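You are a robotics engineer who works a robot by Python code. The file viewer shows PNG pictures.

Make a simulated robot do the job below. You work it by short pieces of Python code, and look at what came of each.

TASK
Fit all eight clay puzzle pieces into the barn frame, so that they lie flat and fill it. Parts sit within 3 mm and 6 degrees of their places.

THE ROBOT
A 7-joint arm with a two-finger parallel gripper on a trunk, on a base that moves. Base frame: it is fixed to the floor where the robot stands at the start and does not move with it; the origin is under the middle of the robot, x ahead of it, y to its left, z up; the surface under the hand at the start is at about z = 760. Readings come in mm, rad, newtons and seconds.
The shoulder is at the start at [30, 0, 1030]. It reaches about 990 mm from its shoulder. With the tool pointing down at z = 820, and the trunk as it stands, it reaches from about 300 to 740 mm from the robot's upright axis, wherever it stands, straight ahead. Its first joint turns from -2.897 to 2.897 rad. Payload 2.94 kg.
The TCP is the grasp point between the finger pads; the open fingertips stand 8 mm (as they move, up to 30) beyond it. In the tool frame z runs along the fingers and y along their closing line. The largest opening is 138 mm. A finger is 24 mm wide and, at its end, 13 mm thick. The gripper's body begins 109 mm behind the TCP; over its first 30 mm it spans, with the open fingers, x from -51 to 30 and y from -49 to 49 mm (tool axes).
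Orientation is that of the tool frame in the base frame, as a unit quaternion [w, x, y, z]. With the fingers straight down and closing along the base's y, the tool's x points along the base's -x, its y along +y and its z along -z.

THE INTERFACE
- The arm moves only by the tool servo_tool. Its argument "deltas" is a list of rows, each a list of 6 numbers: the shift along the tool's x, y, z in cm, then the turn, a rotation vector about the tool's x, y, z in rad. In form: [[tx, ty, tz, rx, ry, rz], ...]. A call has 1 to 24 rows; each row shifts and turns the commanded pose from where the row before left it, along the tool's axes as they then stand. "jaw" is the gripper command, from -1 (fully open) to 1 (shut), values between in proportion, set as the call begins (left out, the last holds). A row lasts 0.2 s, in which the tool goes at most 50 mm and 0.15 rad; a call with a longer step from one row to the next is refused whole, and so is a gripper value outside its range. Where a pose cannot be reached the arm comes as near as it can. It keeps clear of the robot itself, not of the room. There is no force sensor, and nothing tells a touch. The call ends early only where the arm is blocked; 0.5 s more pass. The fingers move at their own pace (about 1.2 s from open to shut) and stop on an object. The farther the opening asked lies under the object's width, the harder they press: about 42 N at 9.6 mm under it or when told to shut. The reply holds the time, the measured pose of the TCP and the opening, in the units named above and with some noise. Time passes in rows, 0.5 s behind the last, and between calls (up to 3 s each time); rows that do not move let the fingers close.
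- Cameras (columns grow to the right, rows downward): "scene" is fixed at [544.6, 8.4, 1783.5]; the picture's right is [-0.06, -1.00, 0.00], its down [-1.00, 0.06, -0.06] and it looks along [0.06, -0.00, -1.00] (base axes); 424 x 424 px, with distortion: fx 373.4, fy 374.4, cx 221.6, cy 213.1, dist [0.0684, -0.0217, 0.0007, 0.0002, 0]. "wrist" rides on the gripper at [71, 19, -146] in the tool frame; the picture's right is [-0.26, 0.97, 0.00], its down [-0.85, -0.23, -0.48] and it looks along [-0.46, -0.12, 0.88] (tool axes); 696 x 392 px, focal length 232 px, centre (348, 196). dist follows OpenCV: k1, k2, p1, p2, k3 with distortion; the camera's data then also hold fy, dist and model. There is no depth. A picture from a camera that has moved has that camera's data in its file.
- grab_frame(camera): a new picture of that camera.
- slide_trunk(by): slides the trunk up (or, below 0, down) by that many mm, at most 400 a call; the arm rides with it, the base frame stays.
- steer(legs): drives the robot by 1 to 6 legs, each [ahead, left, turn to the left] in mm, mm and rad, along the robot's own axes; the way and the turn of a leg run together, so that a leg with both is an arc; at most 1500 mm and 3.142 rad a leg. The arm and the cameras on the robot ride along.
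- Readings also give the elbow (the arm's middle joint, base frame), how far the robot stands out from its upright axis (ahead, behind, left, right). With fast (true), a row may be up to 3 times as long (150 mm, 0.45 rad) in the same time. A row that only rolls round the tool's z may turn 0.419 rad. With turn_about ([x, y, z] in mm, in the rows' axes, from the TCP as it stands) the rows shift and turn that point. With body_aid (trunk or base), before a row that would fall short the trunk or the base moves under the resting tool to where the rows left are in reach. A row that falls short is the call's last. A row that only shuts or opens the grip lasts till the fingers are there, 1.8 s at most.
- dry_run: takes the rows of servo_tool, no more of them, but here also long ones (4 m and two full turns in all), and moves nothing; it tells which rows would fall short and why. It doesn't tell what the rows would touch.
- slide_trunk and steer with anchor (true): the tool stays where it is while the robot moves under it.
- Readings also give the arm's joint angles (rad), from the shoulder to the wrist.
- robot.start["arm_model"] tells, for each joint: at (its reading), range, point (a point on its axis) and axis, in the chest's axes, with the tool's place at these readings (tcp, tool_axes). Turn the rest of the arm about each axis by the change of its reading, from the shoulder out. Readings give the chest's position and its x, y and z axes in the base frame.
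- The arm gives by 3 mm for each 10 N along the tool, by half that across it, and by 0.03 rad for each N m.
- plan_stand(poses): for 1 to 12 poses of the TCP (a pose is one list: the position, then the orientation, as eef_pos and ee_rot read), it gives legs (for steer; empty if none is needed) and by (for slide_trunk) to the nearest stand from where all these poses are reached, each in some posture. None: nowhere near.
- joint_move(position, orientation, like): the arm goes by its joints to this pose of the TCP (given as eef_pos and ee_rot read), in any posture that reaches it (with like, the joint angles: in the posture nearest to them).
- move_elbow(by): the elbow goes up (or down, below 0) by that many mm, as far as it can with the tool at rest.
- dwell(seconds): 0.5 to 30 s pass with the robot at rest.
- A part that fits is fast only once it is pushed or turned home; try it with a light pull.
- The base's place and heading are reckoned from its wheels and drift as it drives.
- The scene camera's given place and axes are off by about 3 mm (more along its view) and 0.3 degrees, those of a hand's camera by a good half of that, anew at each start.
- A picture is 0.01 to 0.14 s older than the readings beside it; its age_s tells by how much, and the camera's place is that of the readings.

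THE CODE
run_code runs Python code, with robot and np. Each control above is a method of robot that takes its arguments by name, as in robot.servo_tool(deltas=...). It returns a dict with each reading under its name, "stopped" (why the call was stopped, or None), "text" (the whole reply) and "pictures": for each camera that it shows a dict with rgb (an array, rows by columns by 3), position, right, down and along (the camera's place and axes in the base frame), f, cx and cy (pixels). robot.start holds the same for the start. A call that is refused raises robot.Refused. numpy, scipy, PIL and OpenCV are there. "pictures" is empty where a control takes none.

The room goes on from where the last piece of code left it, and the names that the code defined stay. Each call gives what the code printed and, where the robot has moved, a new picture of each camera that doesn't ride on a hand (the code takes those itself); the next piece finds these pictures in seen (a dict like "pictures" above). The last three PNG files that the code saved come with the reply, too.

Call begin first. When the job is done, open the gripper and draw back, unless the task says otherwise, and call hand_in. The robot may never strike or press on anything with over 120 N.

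Request:
begin()

```text
The code runs in /workdir/runs/start0.
time_s: 0.0
eef_pos: [364.2, 230.9, 1097.9]
ee_rot: [0.0, 0.0, 1.0, 0.0]
opening: 138.1
joint angles: [-0.199, 0.066, 0.429, 1.653, -0.028, 1.428, 0.632]
elbow: [81.2, 24.1, 1388.3]
trunk travel left (down, up): [-250.0, 204.0]
robot x, y, heading: [0.2, -0.3, -0.0]
stands out: [416.0, 283.0, 324.0, 283.0]
chest position: [-0.1, -0.9, 1029.5]
chest axes: [[1.0, 0.0, 0.0], [0.0, 1.0, 0.0], [0.0, 0.0, 1.0]]
at 0 s; pictures: scene
```

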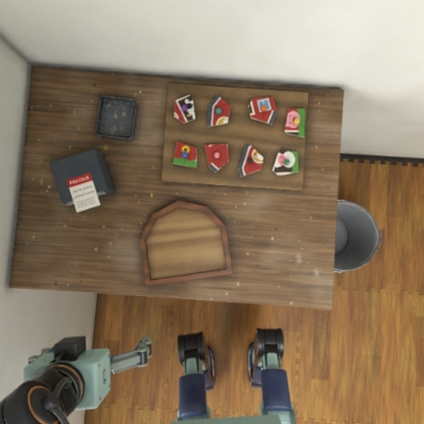

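```python
from PIL import Image
import cv2, json
s=robot.start
for k,v in s.items():
    if k!='pictures': print(k,v)
for c,p in s['pictures'].items():
    print(c,{k:v for k,v in p.items() if k!='rgb'})
im=s['pictures']['scene']['rgb']
Image.fromarray(im[60:320,100:360]).resize((1040,1040),Image.BICUBIC).save('s.png')
r=robot.grab_frame(camera='wrist')
print({k:v for k,v in r['pictures']['wrist'].items() if k!='rgb'})
Image.fromarray(r['pictures']['wrist']['rgb']).save('w.png')
```

```text
stopped None
text time_s: 0.0
eef_pos: [364.2, 230.9, 1097.9]
ee_rot: [0.0, 0.0, 1.0, 0.0]
opening: 138.1
joint angles: [-0.199, 0.066, 0.429, 1.653, -0.028, 1.428, 0.632]
elbow: [81.2, 24.1, 1388.3]
trunk travel left (down, up): [-250.0, 204.0]
robot x, y, heading: [0.2, -0.3, -0.0]
stands out: [416.0, 283.0, 324.0, 283.0]
chest position: [-0.1, -0.9, 1029.5]
chest axes: [[1.0, 0.0, 0.0], [0.0, 1.0, 0.0], [0.0, 0.0, 1.0]]
time_s 0.0
eef_pos [364.2, 230.9, 1097.9]
ee_rot [0.0, 0.0, 1.0, 0.0]
opening 138.1
joint angles [-0.199, 0.066, 0.429, 1.653, -0.028, 1.428, 0.632]
elbow [81.2, 24.1, 1388.3]
trunk travel left (down, up) [-250.0, 204.0]
robot x, y, heading [0.2, -0.3, -0.0]
stands out [416.0, 283.0, 324.0, 283.0]
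chest position [-0.1, -0.9, 1029.5]
chest axes [[1.0, 0.0, 0.0], [0.0, 1.0, 0.0], [0.0, 0.0, 1.0]]
arm_model {'at': [-0.19862, 0.06702, 0.42987, 1.65318, -0.02827, 1.4275, 0.63146], 'range': [[-2.86234, 2.86234], [-1.46608, 2.05949], [-2.56563, 2.56563], [0.03491, 2.56563], [-2.86234, 2.86234], [-2.00713, 2.00713], [-3.00197, 3.00197]], 'point': [[30.0, 0.0, -140.0], [30.0, 0.0, 0.0], [37.1, 1.4, 107.8], [81.3, 24.9, 357.1], [175.2, 92.4, 374.9], [365.4, 231.5, 340.9], [365.4, 231.5, 270.9]], 'axis': [[0.0, 0.0, -1.0], [-0.1972, 0.9804, 0.0], [0.0657, 0.0132, 0.9978], [-0.5869, 0.8092, 0.0279], [0.7989, 0.5843, -0.1429], [-0.5904, 0.8071, -0.0001], [0.0, -0.0001, -1.0]], 'slides': [False, False, False, False, False, False, False], 'tcp': [365.4, 231.4, 68.9], 'tool_axes': [[-1.0, -0.0001, 0.0], [-0.0001, 1.0, -0.0001], [0.0, -0.0001, -1.0]]}
scene {'position': array([ 544.6,    8.4, 1783.5]), 'right': array([-0.0627, -0.998 ,  0.    ]), 'down': array([-0.9963,  0.0626, -0.0588]), 'along': array([ 0.0587, -0.0037, -0.9983]), 'f': 373.4, 'cx': 221.6, 'cy': 213.1, 'fy': 374.4, 'dist': array([ 0.0684, -0.0217,  0.0007,  0.0002,  0.    ]), 'model': 'radial', 'age_s': 0.041}
wrist {'position': array([ 294.5,  249.6, 1244.1]), 'right': array([ 0.2634,  0.9647, -0.001 ]), 'down': array([ 0.8488, -0.2313,  0.4754]), 'along': array([ 0.4584, -0.126 , -0.8798]), 'f': 232.2, 'cx': 348.0, 'cy': 196.0, 'age_s': 0.033}
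{'position': array([ 294.5,  249.6, 1244.1]), 'right': array([ 0.2634,  0.9647, -0.001 ]), 'down': array([ 0.8488, -0.2313,  0.4754]), 'along': array([ 0.4584, -0.126 , -0.8798]), 'f': 232.2, 'cx': 348.0, 'cy': 196.0, 'age_s': 0.033}
at 0 s; pictures: s.png, w.png
```

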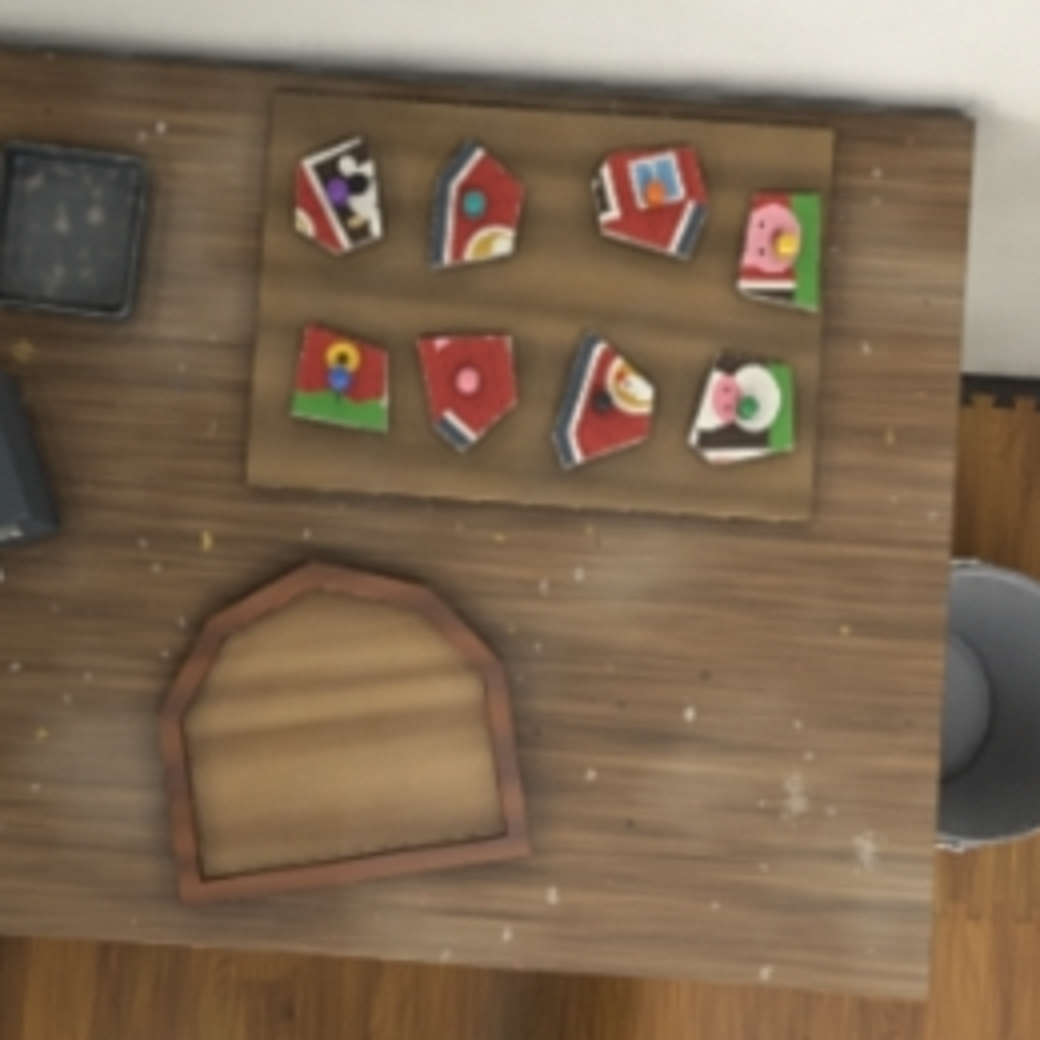

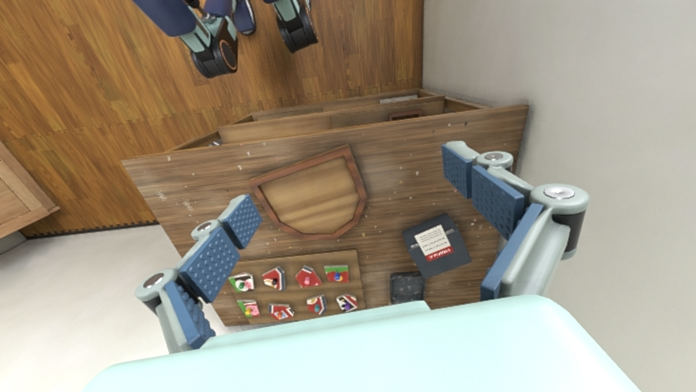

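```python
from scipy.spatial.transform import Rotation as Rot
def q2R(q): return Rot.from_quat([q[1],q[2],q[3],q[0]]).as_matrix()
def R2q(R):
    q=Rot.from_matrix(R).as_quat(); return [q[3],q[0],q[1],q[2]]
def camK(p):
    K=np.array([[p['f'],0,p['cx']],[0,p.get('fy',p['f']),p['cy']],[0,0,1.]])
    d=np.array(p.get('dist',np.zeros(5)),float)
    return K,d
def camR(p): return np.stack([p['right'],p['down'],p['along']],1)
def px2w(p,uv,z):
    K,d=camK(p); uv=np.array(uv,float).reshape(-1,1,2)
    n=cv2.undistortPoints(uv,K,d).reshape(-1,2)
    r=np.c_[n,np.ones(len(n))]@camR(p).T
    t=(z-p['position'][2])/r[:,2]
    return p['position']+r*t[:,None]
def w2px(p,P):
    K,d=camK(p); P=np.array(P,float).reshape(-1,3)
    c=(P-p['position'])@camR(p)
    return cv2.projectPoints(c,np.zeros(3),np.zeros(3),K,d)[0].reshape(-1,2)
S0=robot.start['pictures']['scene']
def z2(u,v): return (100+(u+.5)/4-.5,60+(v+.5)/4-.5)
np.set_printoptions(precision=1,suppress=True,linewidth=150)
print('table',px2w(S0,[(10,287),(331,309),(343,89),(31,66)],760))
print('frame',px2w(S0,[z2(203,880),z2(507,832),z2(485,675),z2(415,608),z2(320,588),z2(225,637),z2(185,715)],775))
print('knobs',px2w(S0,[z2(338,190),z2(474,204),z2(655,193),z2(786,244),z2(340,379),z2(468,381),z2(602,400),z2(748,406)],800))
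print('base',px2w(S0,[(192,335),(268,330)],150))
Image.fromarray(im).resize((1272,1272),Image.BICUBIC).save('s.png')
Image.fromarray(r['pictures']['wrist']['rgb']).resize((1392,784),Image.BICUBIC).save('w.png')
```

```text
table [[ 444.4  578.4  760. ]
 [ 330.4 -271.7  760. ]
 [ 925.9 -351.7  760. ]
 [1040.7  501.7  760. ]]
frame [[439.1 205.2 775. ]
 [457.5   1.1 775. ]
 [562.9   9.2 775. ]
 [611.   53.6 775. ]
 [628.5 116.9 775. ]
 [599.5 182.6 775. ]
 [549.  212.  775. ]]
knobs [[ 890.7   86.8  800. ]
 [ 875.8   -3.1  800. ]
 [ 875.4 -124.   800. ]
 [ 835.4 -208.5  800. ]
 [ 764.2   93.   800. ]
 [ 757.6    8.3  800. ]
 [ 739.3  -79.8  800. ]
 [ 729.1 -175.9  800. ]]
base [[ 130.   161.   150. ]
 [ 130.6 -164.1  150. ]]
at 0 s; pictures: s.png, w.png
```

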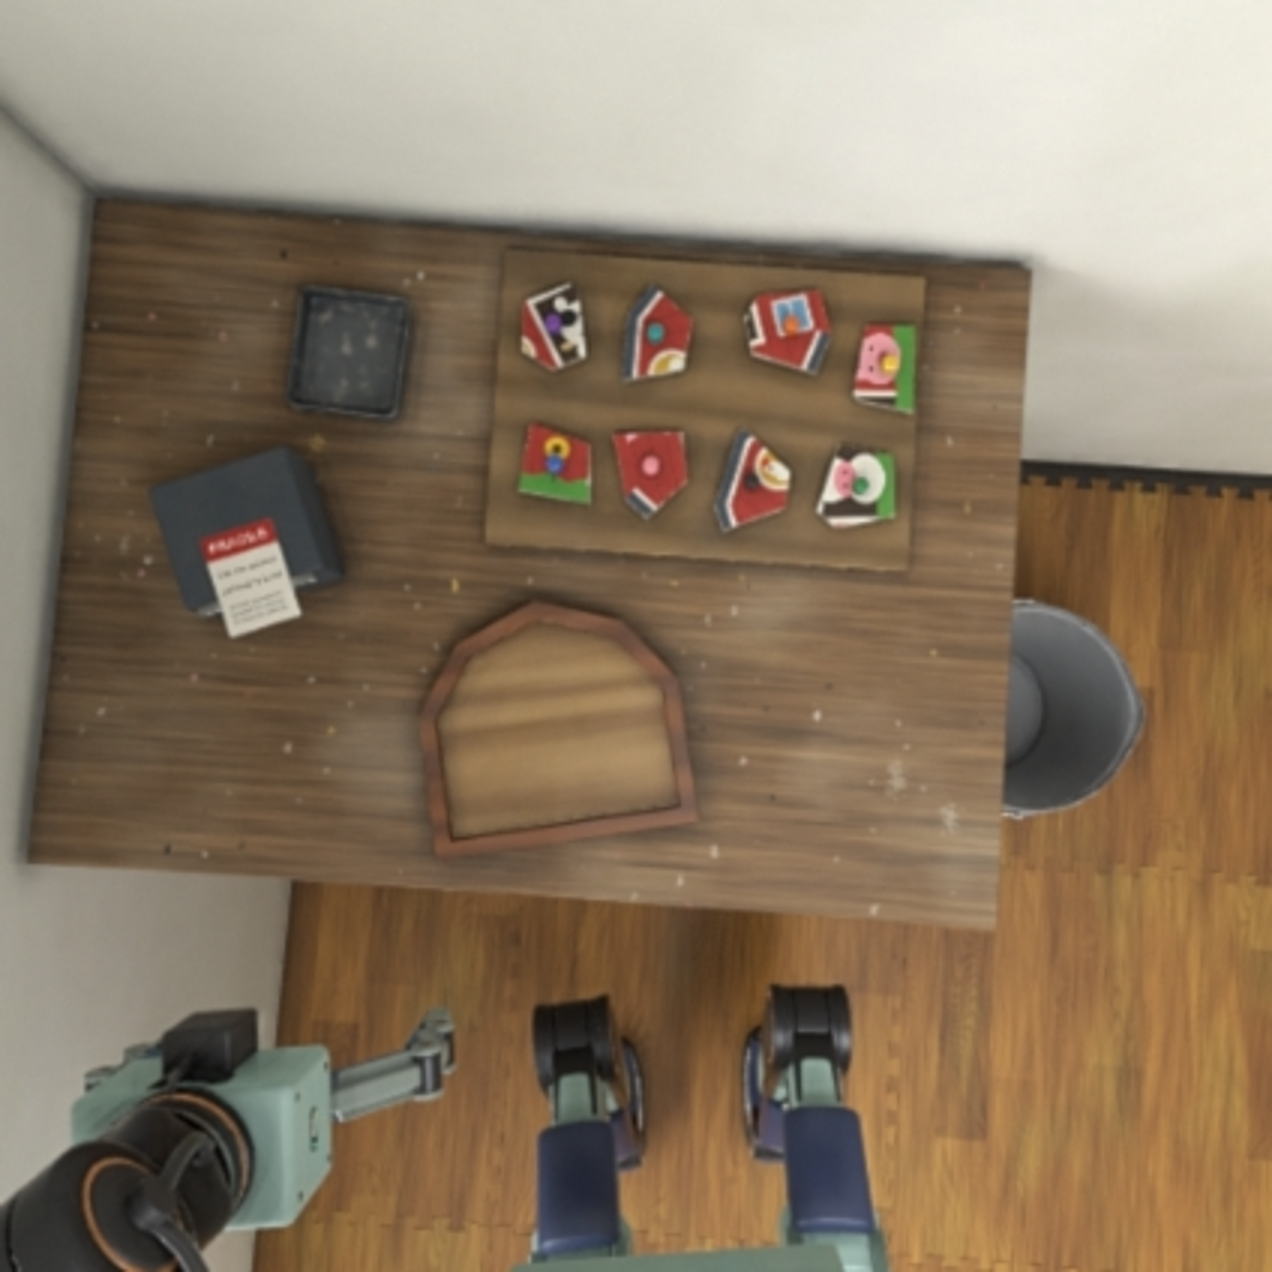

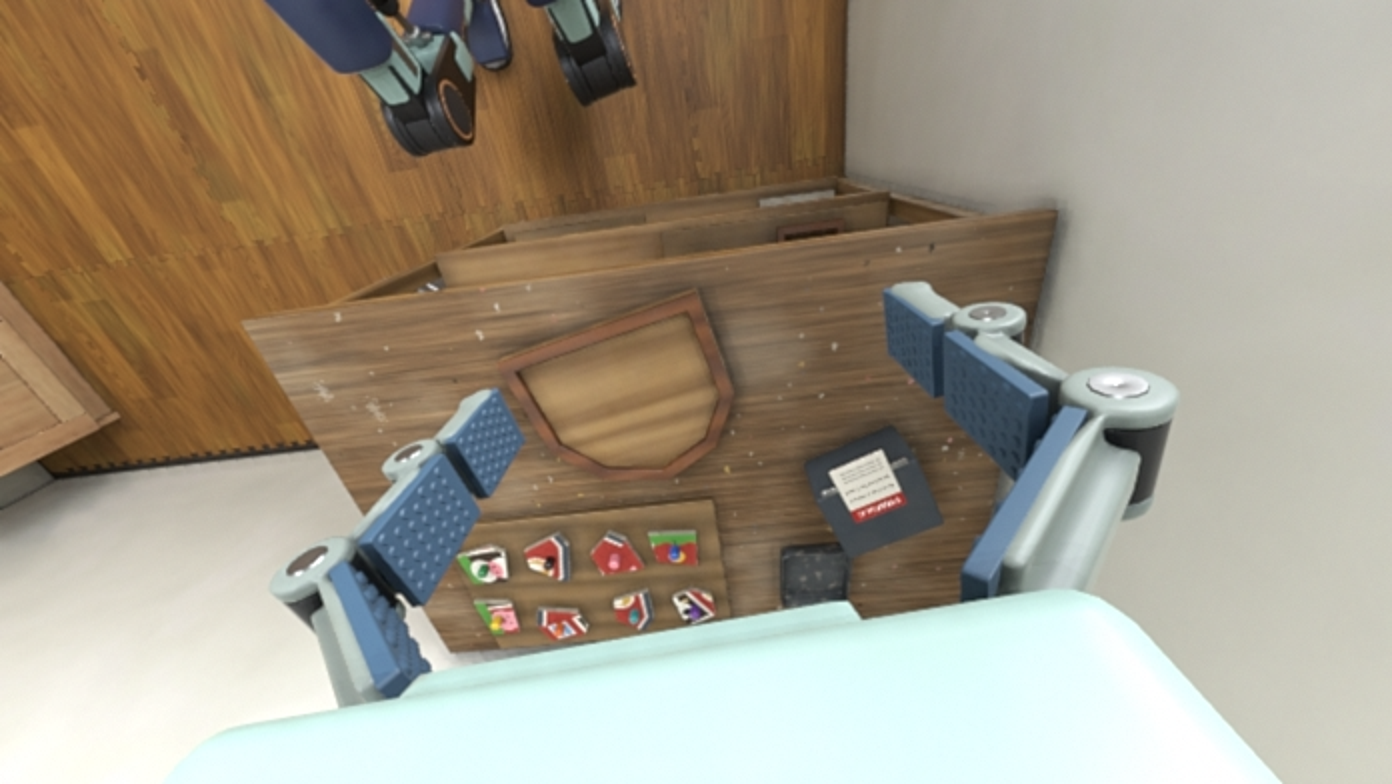

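```python
W0=r['pictures']['wrist']
def ray(p,uv):
    K,d=camK(p); n=cv2.undistortPoints(np.array(uv,float).reshape(-1,1,2),K,d).reshape(-1,2)
    v=np.c_[n,np.ones(len(n))]@camR(p).T
    return v/np.linalg.norm(v,axis=1)[:,None]
def tri(obs):
    A=np.zeros((3,3));b=np.zeros(3)
    for p,uv in obs:
        v=ray(p,uv)[0];M=np.eye(3)-np.outer(v,v);A+=M;b+=M@p['position']
    X=np.linalg.solve(A,b)
    return X,[float(np.linalg.norm(w2px(p,X)[0]-uv)) for p,uv in obs]
print(tri([(S0,(572/3,1000/3)),(W0,(612/2,95/2))]))
print(tri([(S0,(810/3,988/3)),(W0,(443/2,150/2))]))
print(tri([(S0,(28/3,862/3)),(W0,(1057/2,211/2))]))
print(tri([(S0,(995/3,928/3)),(W0,(244/2,321/2))]))
print(px2w(W0,[(505/2,230/2),(838/2,178/2)],0),px2w(W0,[(437/2,253/2),(888/2,193/2)],300))
down=[0,0,1,0]
P=[[890,87,800],[876,-3,800],[875,-124,800],[835,-208,800],[470,170,800],[480,30,800],[600,110,800]]
print(robot.plan_stand(poses=[p+down for p in P]))
```

```text
(array([201. , 141.6, 405.8]), [0.015358120387967954, 0.04325158231879439])
(array([ 199.4, -143.6,  410.6]), [0.28302423441108904, 0.33500210700547495])
(array([444.6, 575.9, 762. ]), [1.3155816520009156, 1.9151267959677214])
(array([ 330.5, -272.6,  761.9]), [0.29031450756381916, 0.4014431339805623])
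[[ 358.7 -276.6    0. ]
 [ 461.8  561.5    0. ]] [[ 347.6 -300.1  300. ]
 [ 471.8  573.6  300. ]]
{'stopped': None, 'text': 'legs: None\nby: None', 'legs': None, 'by': None, 'pictures': {}}
at 0 s; pictures: scene
```

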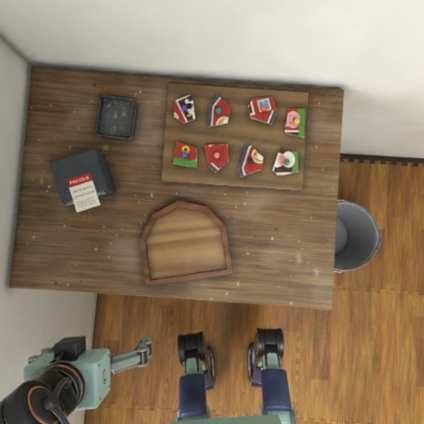

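```python
import pickle, time
D0=np.diag([-1.,1,-1])
def Rz(a): return Rot.from_euler('z',a,degrees=True).as_matrix()
def Ry(a): return Rot.from_euler('y',a,degrees=True).as_matrix()
def Rx(a): return Rot.from_euler('x',a,degrees=True).as_matrix()
def RT(yaw,tilt=0): return Rz(yaw)@Ry(-tilt)@D0   # tilt>0: fingers point forward
ST={'r':robot.start}
def upd(r):
    if 'eef_pos' in r: ST['r']=r
    if r.get('stopped'): print('STOPPED',r['stopped'])
    return r
def cur(): return np.array(ST['r']['eef_pos'],float),q2R(ST['r']['ee_rot'])
def rows_to(p0,R0,p1,R1,step=35,rstep=0.12,ease=True):
    p1=np.array(p1,float)
    rv=Rot.from_matrix(R0.T@R1).as_rotvec()
    n=int(max(1,np.ceil(np.linalg.norm(p1-p0)/step),np.ceil(np.linalg.norm(rv)/rstep)))
    rows=[];Rp=R0
    for i in range(n):
        d=Rp.T@((p1-p0)/n)/10
        rows.append([float(x) for x in list(d)+list(rv/n)])
        Rp=Rp@Rot.from_rotvec(rv/n).as_matrix()
    return rows
def go(p1,R1=None,step=35,rstep=0.12,jaw=None):
    p0,R0=cur()
    if R1 is None: R1=R0
    rows=rows_to(p0,R0,p1,R1,step,rstep)
    for i in range(0,len(rows),24):
        kw={} if jaw is None else {'jaw':jaw}
        r=upd(robot.servo_tool(deltas=rows[i:i+24],**kw))
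        if r['stopped']: break
    p,R=cur()
    return p-np.array(p1),np.degrees(Rot.from_matrix(R@R1.T).as_rotvec())
def dry(p1,R1):
    p0,R0=cur()
    return robot.dry_run(deltas=rows_to(p0,R0,p1,R1,100,0.4))['text']
PICS={}
def snap(name,save=True,scale=2):
    r=robot.grab_frame(camera='wrist'); p=r['pictures']['wrist']
    p['eef']=np.array(r.get('eef_pos',ST['r']['eef_pos']),float);p['q']=r.get('ee_rot',ST['r']['ee_rot']);p['open']=r.get('opening',ST['r']['opening'])
    PICS[name]=p
    if save: Image.fromarray(p['rgb']).resize((696*scale,392*scale),Image.BICUBIC).save(name+'.png')
    return p
print(px2w(S0,[(84,190)],850))
print(dry([600,330,980],RT(10)))
print(go([600,330,980],RT(10)))
print(ST['r']['text'], ST['r']['pictures'].keys())
rr=robot.grab_frame(camera='wrist'); print(rr.keys(), rr['text'])
p=snap('note')
```

```text
[[678.5 343.5 850. ]]
every row is in reach
(array([0.5, 1.2, 3.4]), array([-0. ,  0.2,  0.2]))
time_s: 2.3
eef_pos: [600.5, 331.2, 983.4]
ee_rot: [-0.002, -0.089, 0.996, 0.0]
opening: 138.1
joint angles: [-0.417, 0.967, 0.361, 0.588, -0.295, 1.62, 0.438]
elbow: [310.8, 137.7, 1207.7]
joints allow a turn about the tool's z of: [2.618, -3.491]
trunk travel left (down, up): [-250.0, 204.0]
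robot x, y, heading: [0.2, -0.3, -0.0]
stands out: [655.0, 283.0, 424.0, 283.0]
chest position: [-0.4, -1.0, 1029.5]
chest axes: [[1.0, 0.0, 0.0003], [0.0, 1.0, 0.0002], [-0.0003, -0.0002, 1.0]] dict_keys([])
dict_keys(['stopped', 'text', 'taken', 'pictures']) taken
at 2 s; pictures: scene, note.png
```

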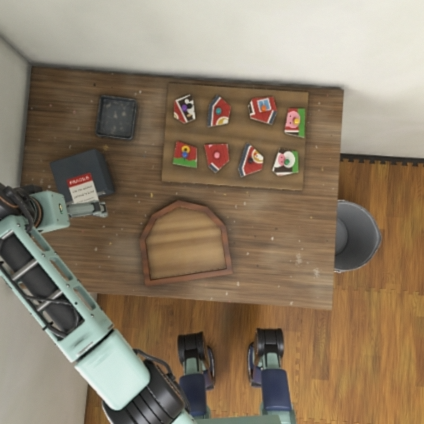

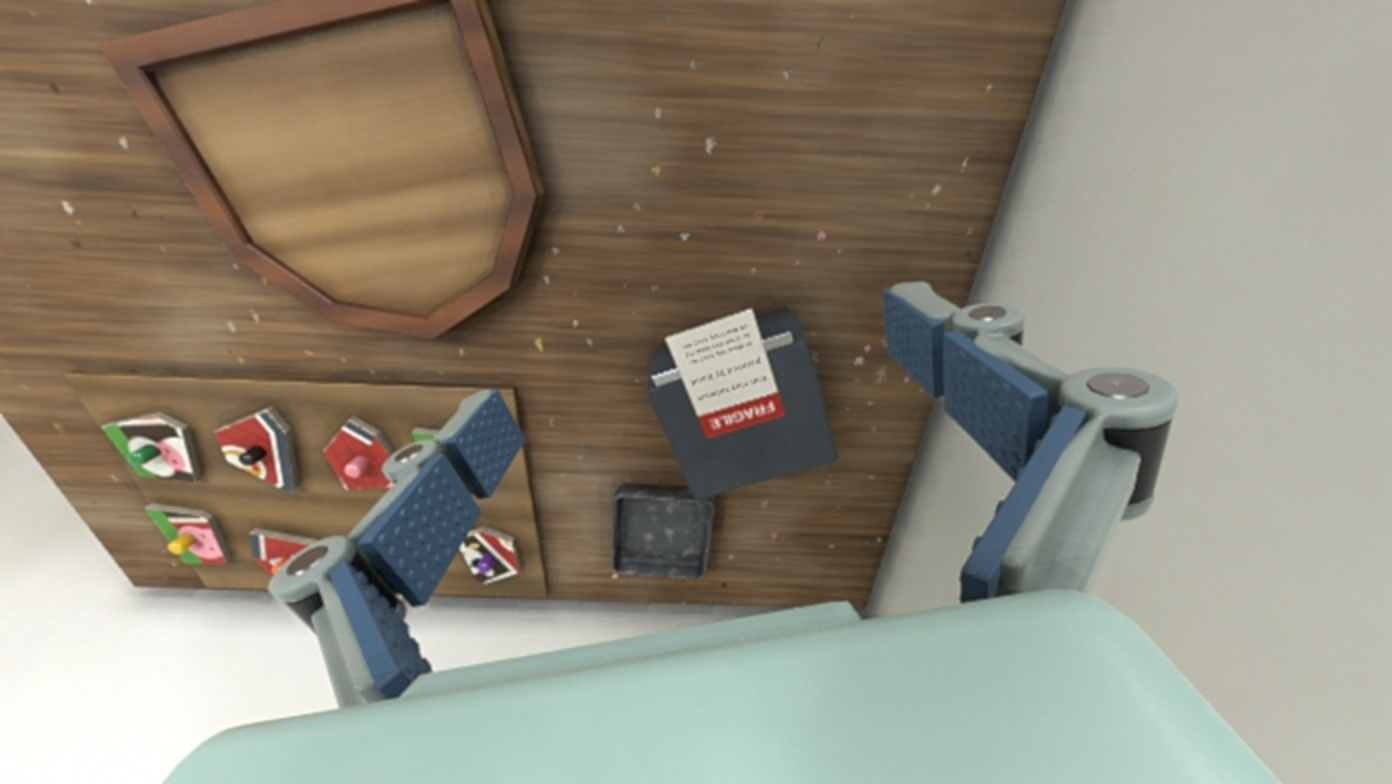

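```python
N=PICS['note']
for a,b in [((203/3,540/3),(784/2,418/2)),((272/3,519/3),(706/2,438/2)),((300/3,614/3),(666/2,336/2)),((230/3,637/3),(752/2,309/2)),((285/3,449/3),(697/2,497/2)),((152/3,490/3),(837/2,461/2))]:
    print(tri([(S0,a),(N,b)]))
Image.fromarray(N['rgb'][140:230,320:410][::-1,::-1]).resize((900,900),Image.LANCZOS).save('n.png')
```

```text
(array([706.5, 383.8, 847.9]), [0.2792201716943522, 0.47682642968853833])
(array([721.3, 327.5, 844.3]), [0.1284263603880279, 0.22136216195076658])
(array([639.9, 307.9, 843.1]), [0.13295567375813552, 0.22196843256563983])
(array([624.2, 364.2, 848.9]), [0.026340631580245535, 0.06553793391556365])
(array([780.9, 315.5, 839.6]), [0.14968272636641886, 0.22936741720236148])
(array([751.3, 424.9, 843.9]), [0.10071998319036551, 0.17746314815125894])
at 2 s; pictures: n.png
```

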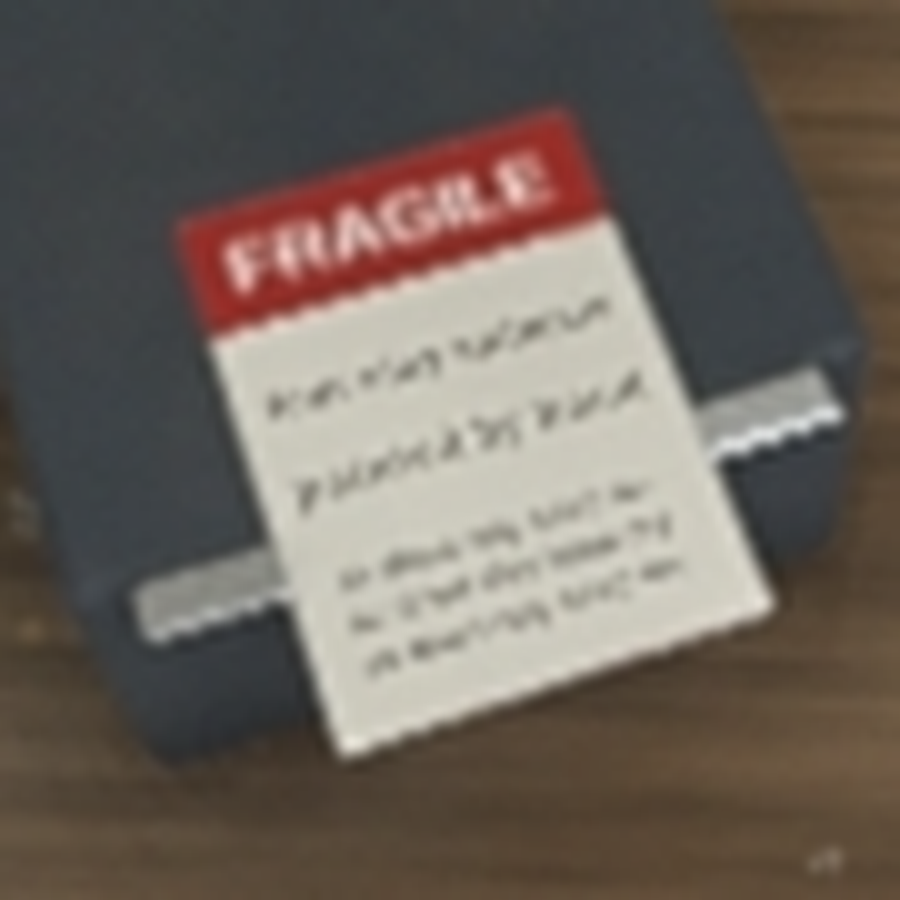

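```python
print(dry([625,335,895],RT(10)))
print(go([625,335,895],RT(10),step=25))
p=snap('note2',save=False)
def ortho(p,cx,cy,z,w,h,res=0.25,yaw=0,interp=cv2.INTER_CUBIC):
    # picture: up = +x (turned by yaw), right = -y
    nu,nv=int(w/res),int(h/res)
    uu,vv=np.meshgrid((np.arange(nu)-nu/2+.5)*res,(np.arange(nv)-nv/2+.5)*res)
    P=np.stack([-vv,-uu,0*uu],-1).reshape(-1,3)@Rz(yaw).T+[cx,cy,z]
    c=(P-p['position'])@camR(p)
    if 'dist' in p:
        x=c[:,0]/c[:,2];y=c[:,1]/c[:,2];r2=x*x+y*y;k1,k2,p1,p2,k3=p['dist']
        g=1+k1*r2+k2*r2*r2
        m=np.stack([p['cx']+p['f']*(x*g+2*p1*x*y+p2*(r2+2*x*x)),p['cy']+p['fy']*(y*g+p1*(r2+2*y*y)+2*p2*x*y)],1)
    else:
        m=np.stack([p['cx']+p['f']*c[:,0]/c[:,2],p['cy']+p['f']*c[:,1]/c[:,2]],1)
    m=m.reshape(nv,nu,2).astype(np.float32)
    return cv2.remap(p['rgb'],m[...,0],m[...,1],interp)
acc=[ortho(snap('t',save=False),672,346,846,80,100,0.1,yaw=15).astype(float) for i in range(4)]
Image.fromarray(np.mean(acc,0).astype(np.uint8)).save('n.png')
```

```text
every row is in reach
(array([ 0. , -0.7, -0.7]), array([0. , 0. , 0.1]))
at 4 s; pictures: scene, n.png
```

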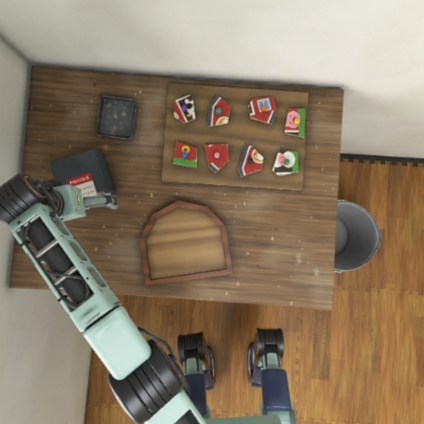

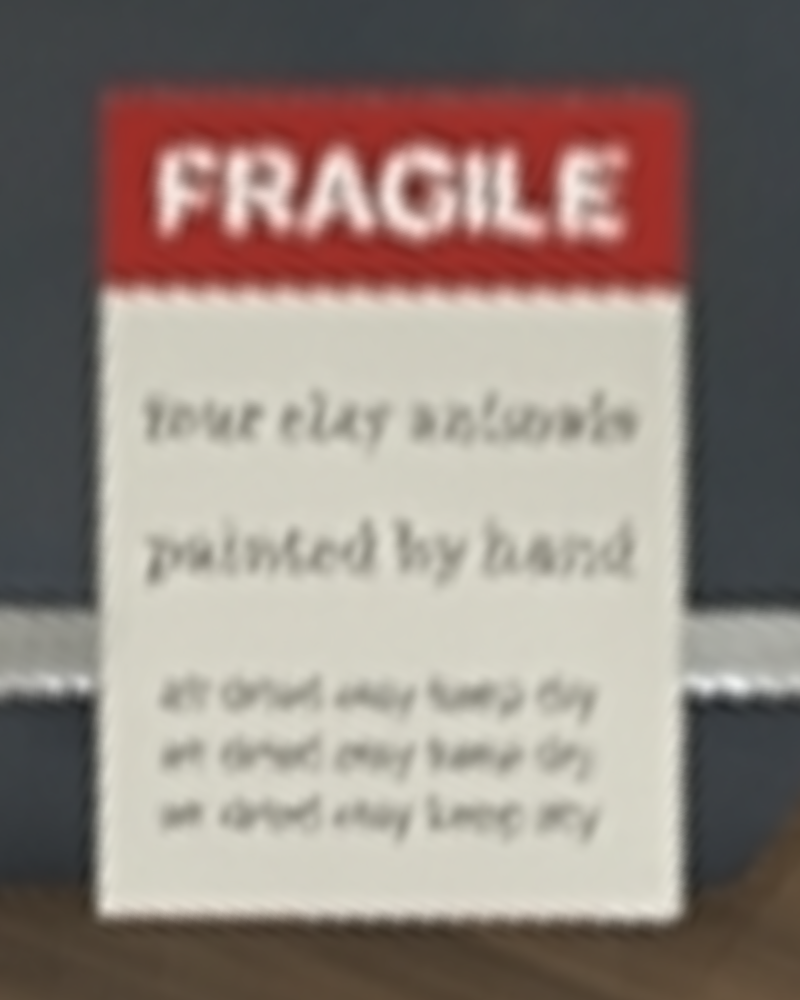

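```python
print(go([615,330,1000],RT(10)))
print(go([430,0,1000],RT(0)))
r=upd(robot.slide_trunk(by=120)); print(r['text'])
p=snap('knee')
```

```text
(array([ 0.2,  0. , -1.7]), array([ 0.1, -0.2, -0.5]))
(array([-0.3, -0.5, -1.1]), array([ 0.5, -0.3,  0.1]))
time_s: 10.2
eef_pos: [430.2, 0.1, 1118.5]
ee_rot: [0.002, -0.003, 1.0, 0.001]
opening: 138.1
joint angles: [0.237, 0.091, 0.251, 1.908, -0.023, 1.145, 0.017]
elbow: [95.7, -6.3, 1505.2]
trunk travel left (down, up): [-370.0, 84.0]
robot x, y, heading: [0.2, -0.3, -0.0]
stands out: [480.0, 283.0, 283.0, 283.0]
chest position: [-0.6, 0.1, 1146.0]
chest axes: [[1.0, 0.0, 0.0001], [0.0, 1.0, 0.0], [-0.0001, 0.0, 1.0]]
at 10 s; pictures: scene, knee.png
```

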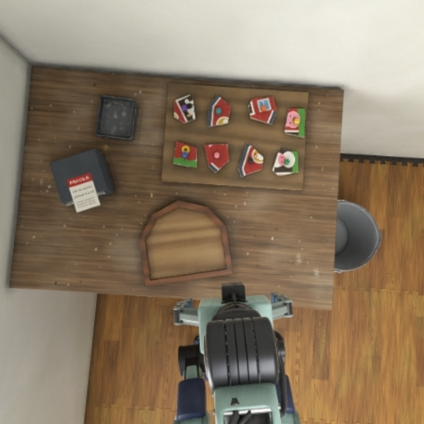

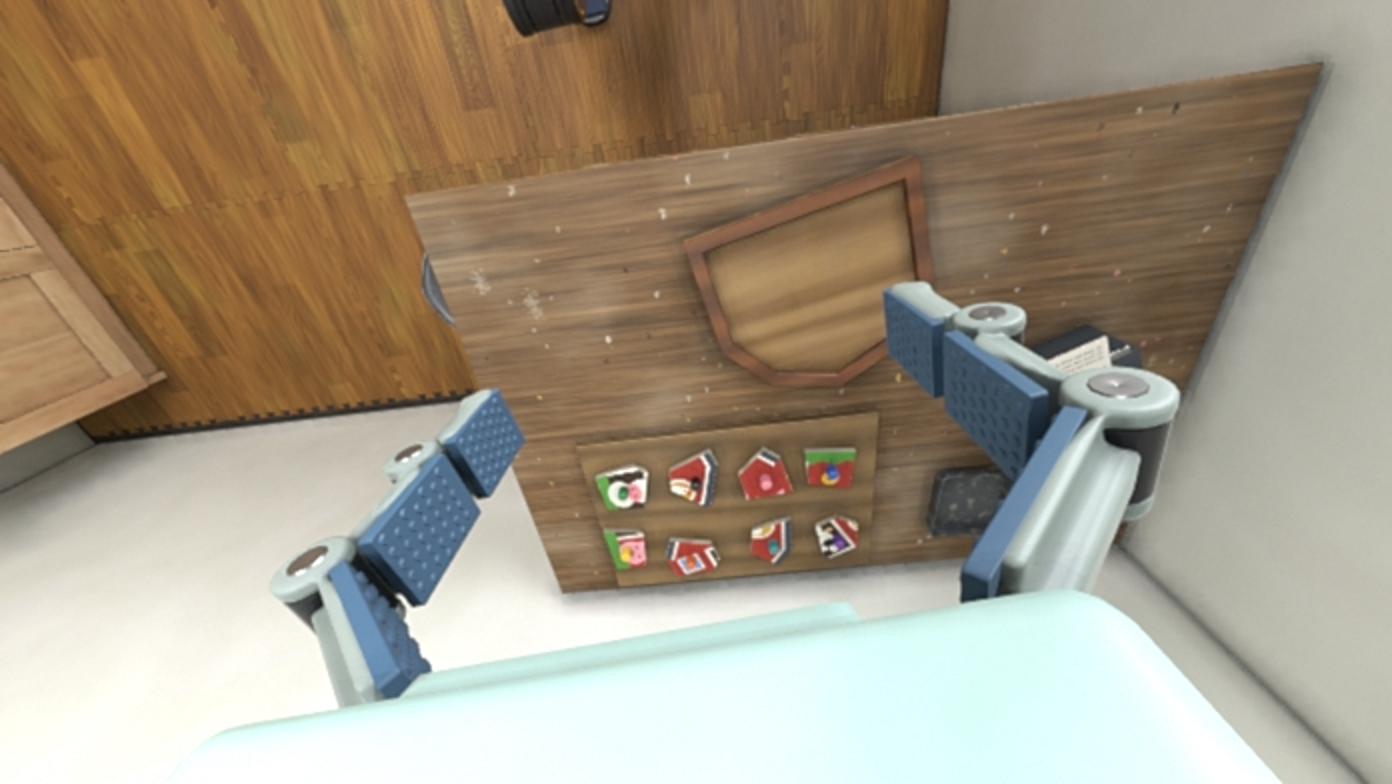

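```python
print(go([300,-330,1080],RT(-20,-15)))
p=snap('knee2')
S1=robot.grab_frame(camera='scene')['pictures']['scene']
Image.fromarray(S1['rgb'][270:424,130:350]).resize((1320,924),Image.BICUBIC).save('s.png')
print(ST['r']['text'])
```

```text
(array([-3.6,  3.4,  3.9]), array([ 0. ,  0.3, -0.5]))
time_s: 12.9
eef_pos: [296.4, -326.6, 1083.9]
ee_rot: [-0.131, 0.176, 0.975, 0.023]
opening: 138.1
joint angles: [0.696, 0.36, -0.147, 1.682, -0.072, 1.34, -0.457]
elbow: [149.3, -111.6, 1474.7]
joints allow a turn about the tool's z of: [4.363, -2.793]
trunk travel left (down, up): [-370.0, 84.0]
robot x, y, heading: [0.2, -0.3, -0.0]
stands out: [420.0, 283.0, 283.0, 423.0]
chest position: [-0.6, 0.2, 1146.1]
chest axes: [[1.0, 0.0, 0.0001], [0.0, 1.0, -0.0001], [-0.0001, 0.0001, 1.0]]
at 13 s; pictures: scene, knee2.png, s.png
```

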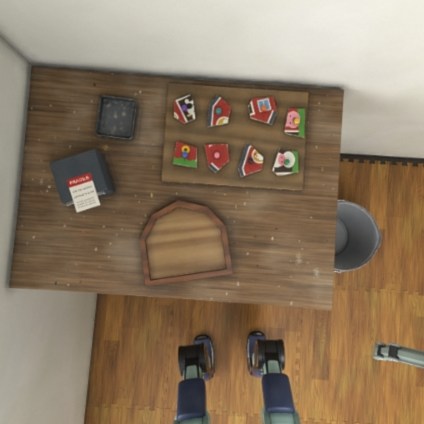

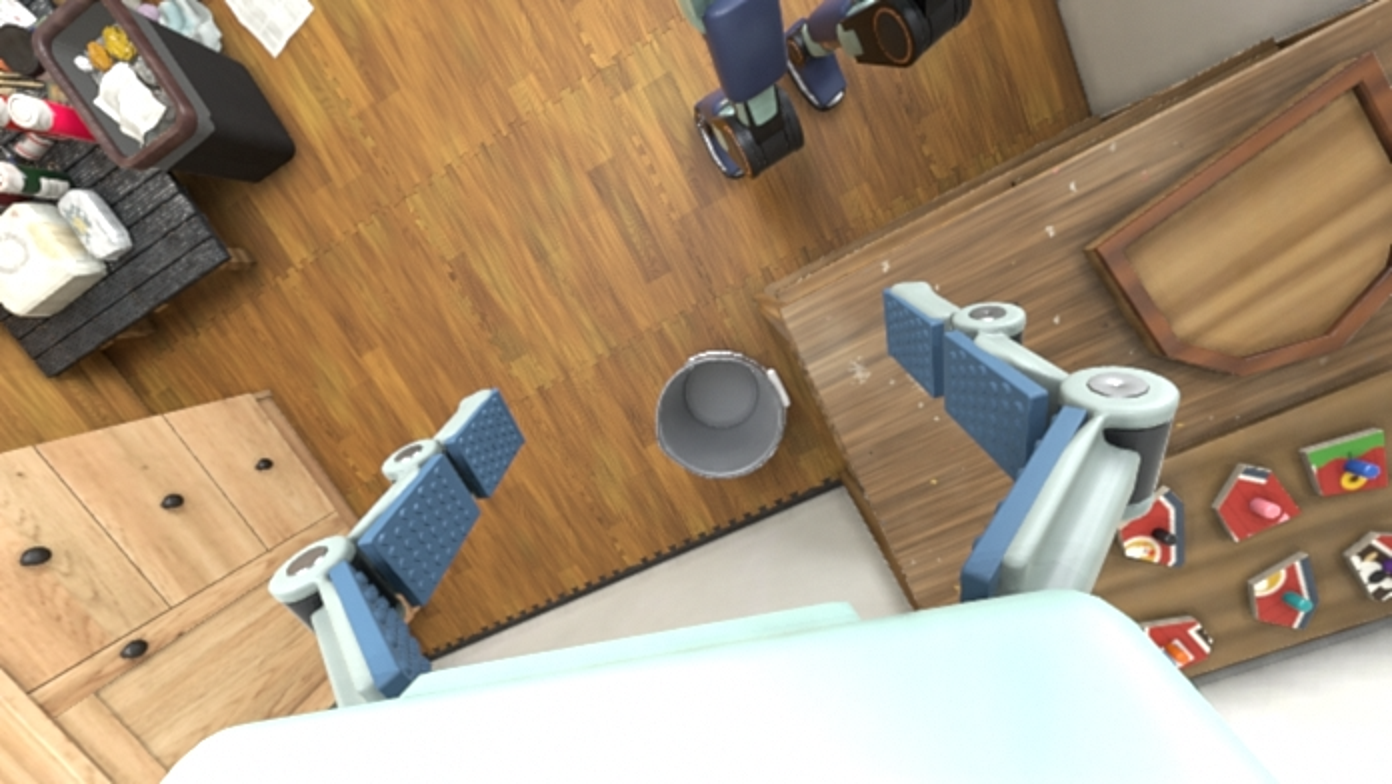

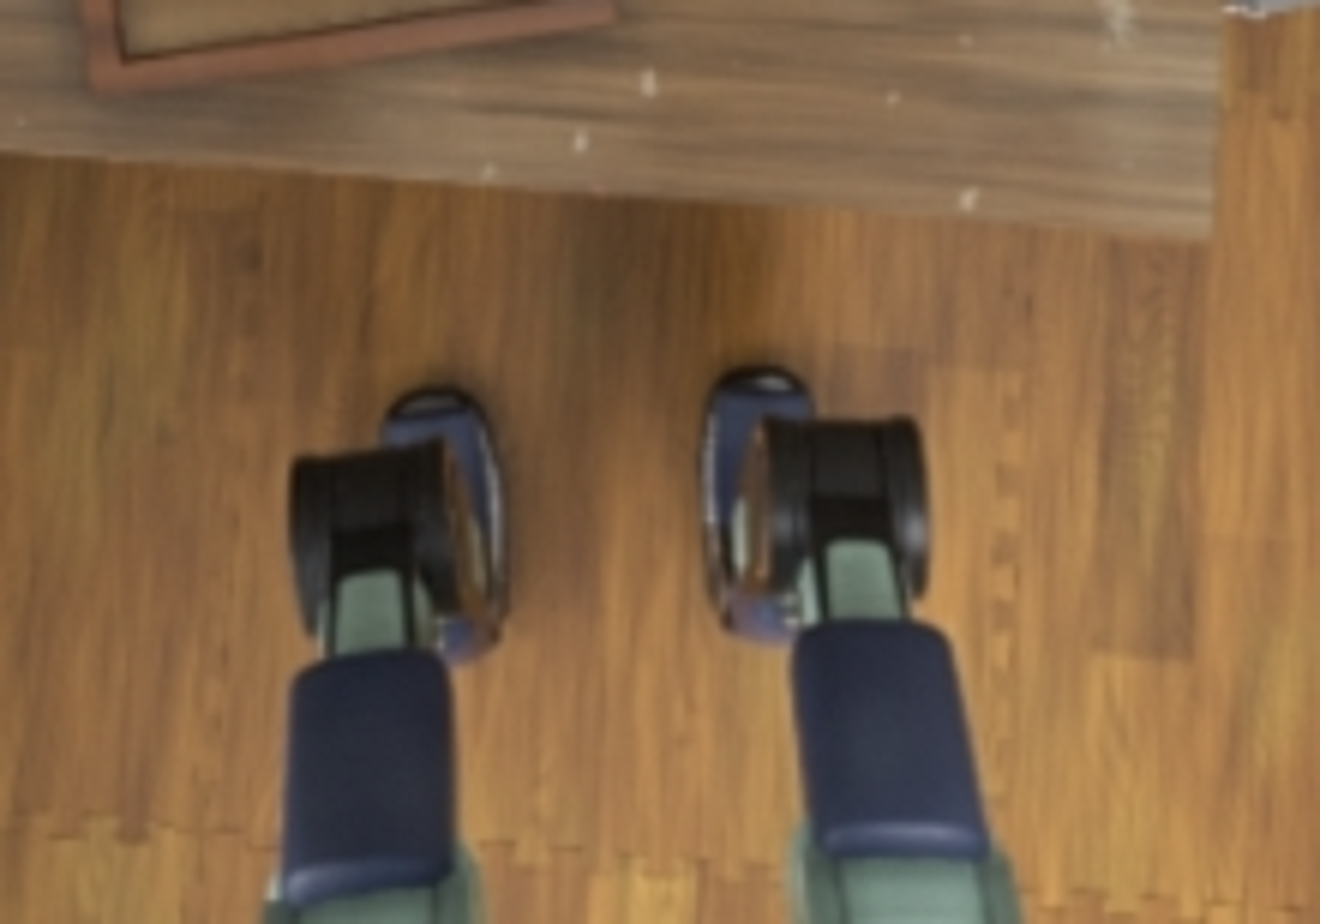

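```python
for p_ in P+[[764,93,800],[739,-80,800],[729,-176,800]]:
    print(p_,robot.plan_stand(poses=[p_+down])['text'].replace('\n',' '))
for t in (10,15,20,25,30):
    print(t,robot.plan_stand(poses=[[890,87,800]+R2q(RT(5,t)),[875,-124,800]+R2q(RT(-8,t))])['text'].replace('\n',' '))
K2=PICS['knee2']
print(tri([(S1,(130+370/6,270+450/6)),(K2,(935/2,45/2))]))
print(px2w(S1,[(130+435/6,270+387/6),(130+765/6,270+366/6)],20))
```

```text
[890, 87, 800] legs: None by: None
[876, -3, 800] legs: None by: None
[875, -124, 800] legs: None by: None
[835, -208, 800] legs: None by: None
[470, 170, 800] legs: [] by: 0.0
[480, 30, 800] legs: [] by: 0.0
[600, 110, 800] legs: [[75.0, 75.0, 0.0]] by: 0.0
[764, 93, 800] legs: [[75.0, 75.0, 0.0]] by: 0.0
[739, -80, 800] legs: [[75.0, 75.0, 0.0]] by: 0.0
[729, -176, 800] legs: [[75.0, 75.0, 0.0]] by: 0.0
10 legs: None by: None
15 legs: None by: None
20 legs: None by: None
25 legs: None by: None
30 legs: [[75.0, 75.0, 0.0]] by: -100.0
(array([172.2, 136.2, 440.4]), [0.6989871104072365, 0.8669869178633477])
[[  96.1  124.8   20. ]
 [  96.  -129.2   20. ]]
at 13 s; pictures: scene
```

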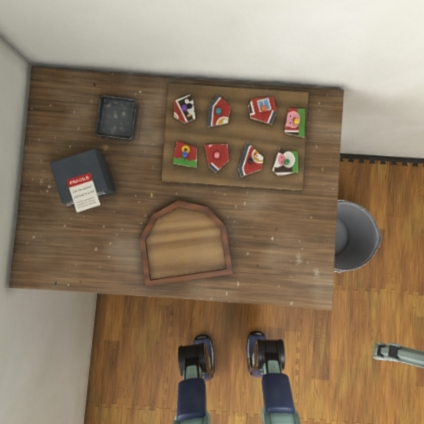

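```python
print(go([430,0,1080],RT(0)))
r=upd(robot.slide_trunk(by=-50)); 
r=upd(robot.steer(legs=[[68,30,0]])); print(r['text'])
print(dry([764,93,800],RT(5)))
print(dry([890,87,800],RT(4,23)))
print(dry([875,-124,800],RT(-11,23)))
print(dry([835,-208,800],RT(-17,23)))
print(dry([600,110,800],RT(0)))
```

```text
(array([-0.3, -1.1, -1.8]), array([-0.5,  0.1,  0.5]))
time_s: 17.9
eef_pos: [497.2, 28.5, 1027.2]
ee_rot: [0.001, -0.003, 1.0, -0.002]
opening: 138.1
joint angles: [0.225, 0.138, 0.244, 1.986, -0.044, 1.019, 0.033]
elbow: [177.9, 19.3, 1455.0]
trunk travel left (down, up): [-321.0, 133.0]
robot x, y, heading: [69.4, 27.8, 0.004]
stands out: [480.0, 283.0, 283.0, 283.0]
chest position: [68.3, 29.4, 1100.2]
chest axes: [[1.0, 0.0003, -0.0002], [-0.0003, 1.0, -0.0001], [0.0002, 0.0001, 1.0]]
every row is in reach
every row is in reach
every row is in reach
every row is in reach
every row is in reach
at 18 s; pictures: scene
```

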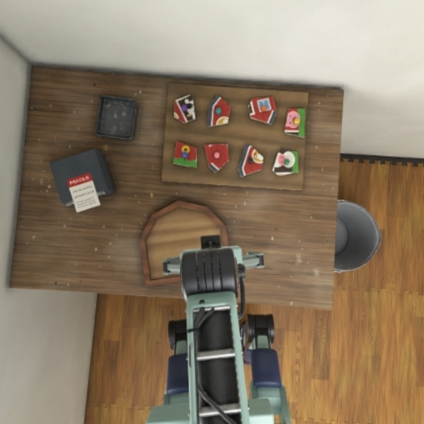

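```python
def settle(n=1,t=0.5):
    ps=[];Rs=[]
    for i in range(n):
        upd(robot.dwell(seconds=t)); p,R=cur(); ps.append(p);Rs.append(R)
    return np.mean(ps,0),Rot.from_matrix(np.array(Rs)).mean().as_matrix()
def view(name,pos,R,save=False,n=2):
    go(pos,R)
    settle(1)
    pm,Rm=settle(n)
    p=snap(name,save=save); p['pm']=pm;p['Rm']=Rm;p['j']=ST['r']['joint angles']
    return p
view('f0',[560,100,900],RT(0),True)
for i in range(6):
    r=upd(robot.dwell(seconds=0.5)); g=robot.grab_frame(camera='wrist')['pictures']['wrist']
    print(r['eef_pos'],r['ee_rot'],r['joint angles'],r['chest position'],g['position'],g['along'].tolist())
view('f1',[560,100,830],RT(0),True)
view('f2',[540,130,850],RT(75),True)
```

```text
[559.6, 100.5, 899.8] [-0.001, 0.001, 1.0, 0.0] [0.04, 0.506, 0.239, 1.887, -0.162, 0.77, 0.288] [68.5, 29.4, 1100.2] [ 488.3  118.9 1044.8] [0.4569, -0.1234, -0.8809]
[559.6, 100.5, 899.8] [-0.001, 0.001, 1.0, 0.0] [0.04, 0.506, 0.239, 1.887, -0.162, 0.77, 0.288] [68.5, 29.4, 1100.2] [ 488.3  118.9 1044.8] [0.4569, -0.1234, -0.8809]
[559.6, 100.5, 899.8] [-0.001, 0.001, 1.0, 0.0] [0.04, 0.506, 0.239, 1.887, -0.162, 0.77, 0.288] [68.5, 29.4, 1100.2] [ 488.3  118.9 1044.8] [0.4569, -0.1234, -0.8809]
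[559.6, 100.5, 899.8] [-0.001, 0.001, 1.0, 0.0] [0.04, 0.506, 0.239, 1.887, -0.162, 0.77, 0.288] [68.5, 29.4, 1100.2] [ 488.3  118.9 1044.8] [0.4569, -0.1234, -0.8809]
[559.6, 100.5, 899.8] [-0.001, 0.001, 1.0, 0.0] [0.04, 0.506, 0.239, 1.887, -0.162, 0.77, 0.288] [68.5, 29.4, 1100.2] [ 488.3  118.9 1044.8] [0.4569, -0.1234, -0.8809]
[559.6, 100.4, 899.8] [-0.001, 0.001, 1.0, 0.0] [0.04, 0.506, 0.239, 1.887, -0.162, 0.77, 0.288] [68.5, 29.4, 1100.2] [ 488.3  118.9 1044.8] [0.4569, -0.1234, -0.8809]
at 31 s; pictures: scene, f0.png, f1.png, f2.png
```

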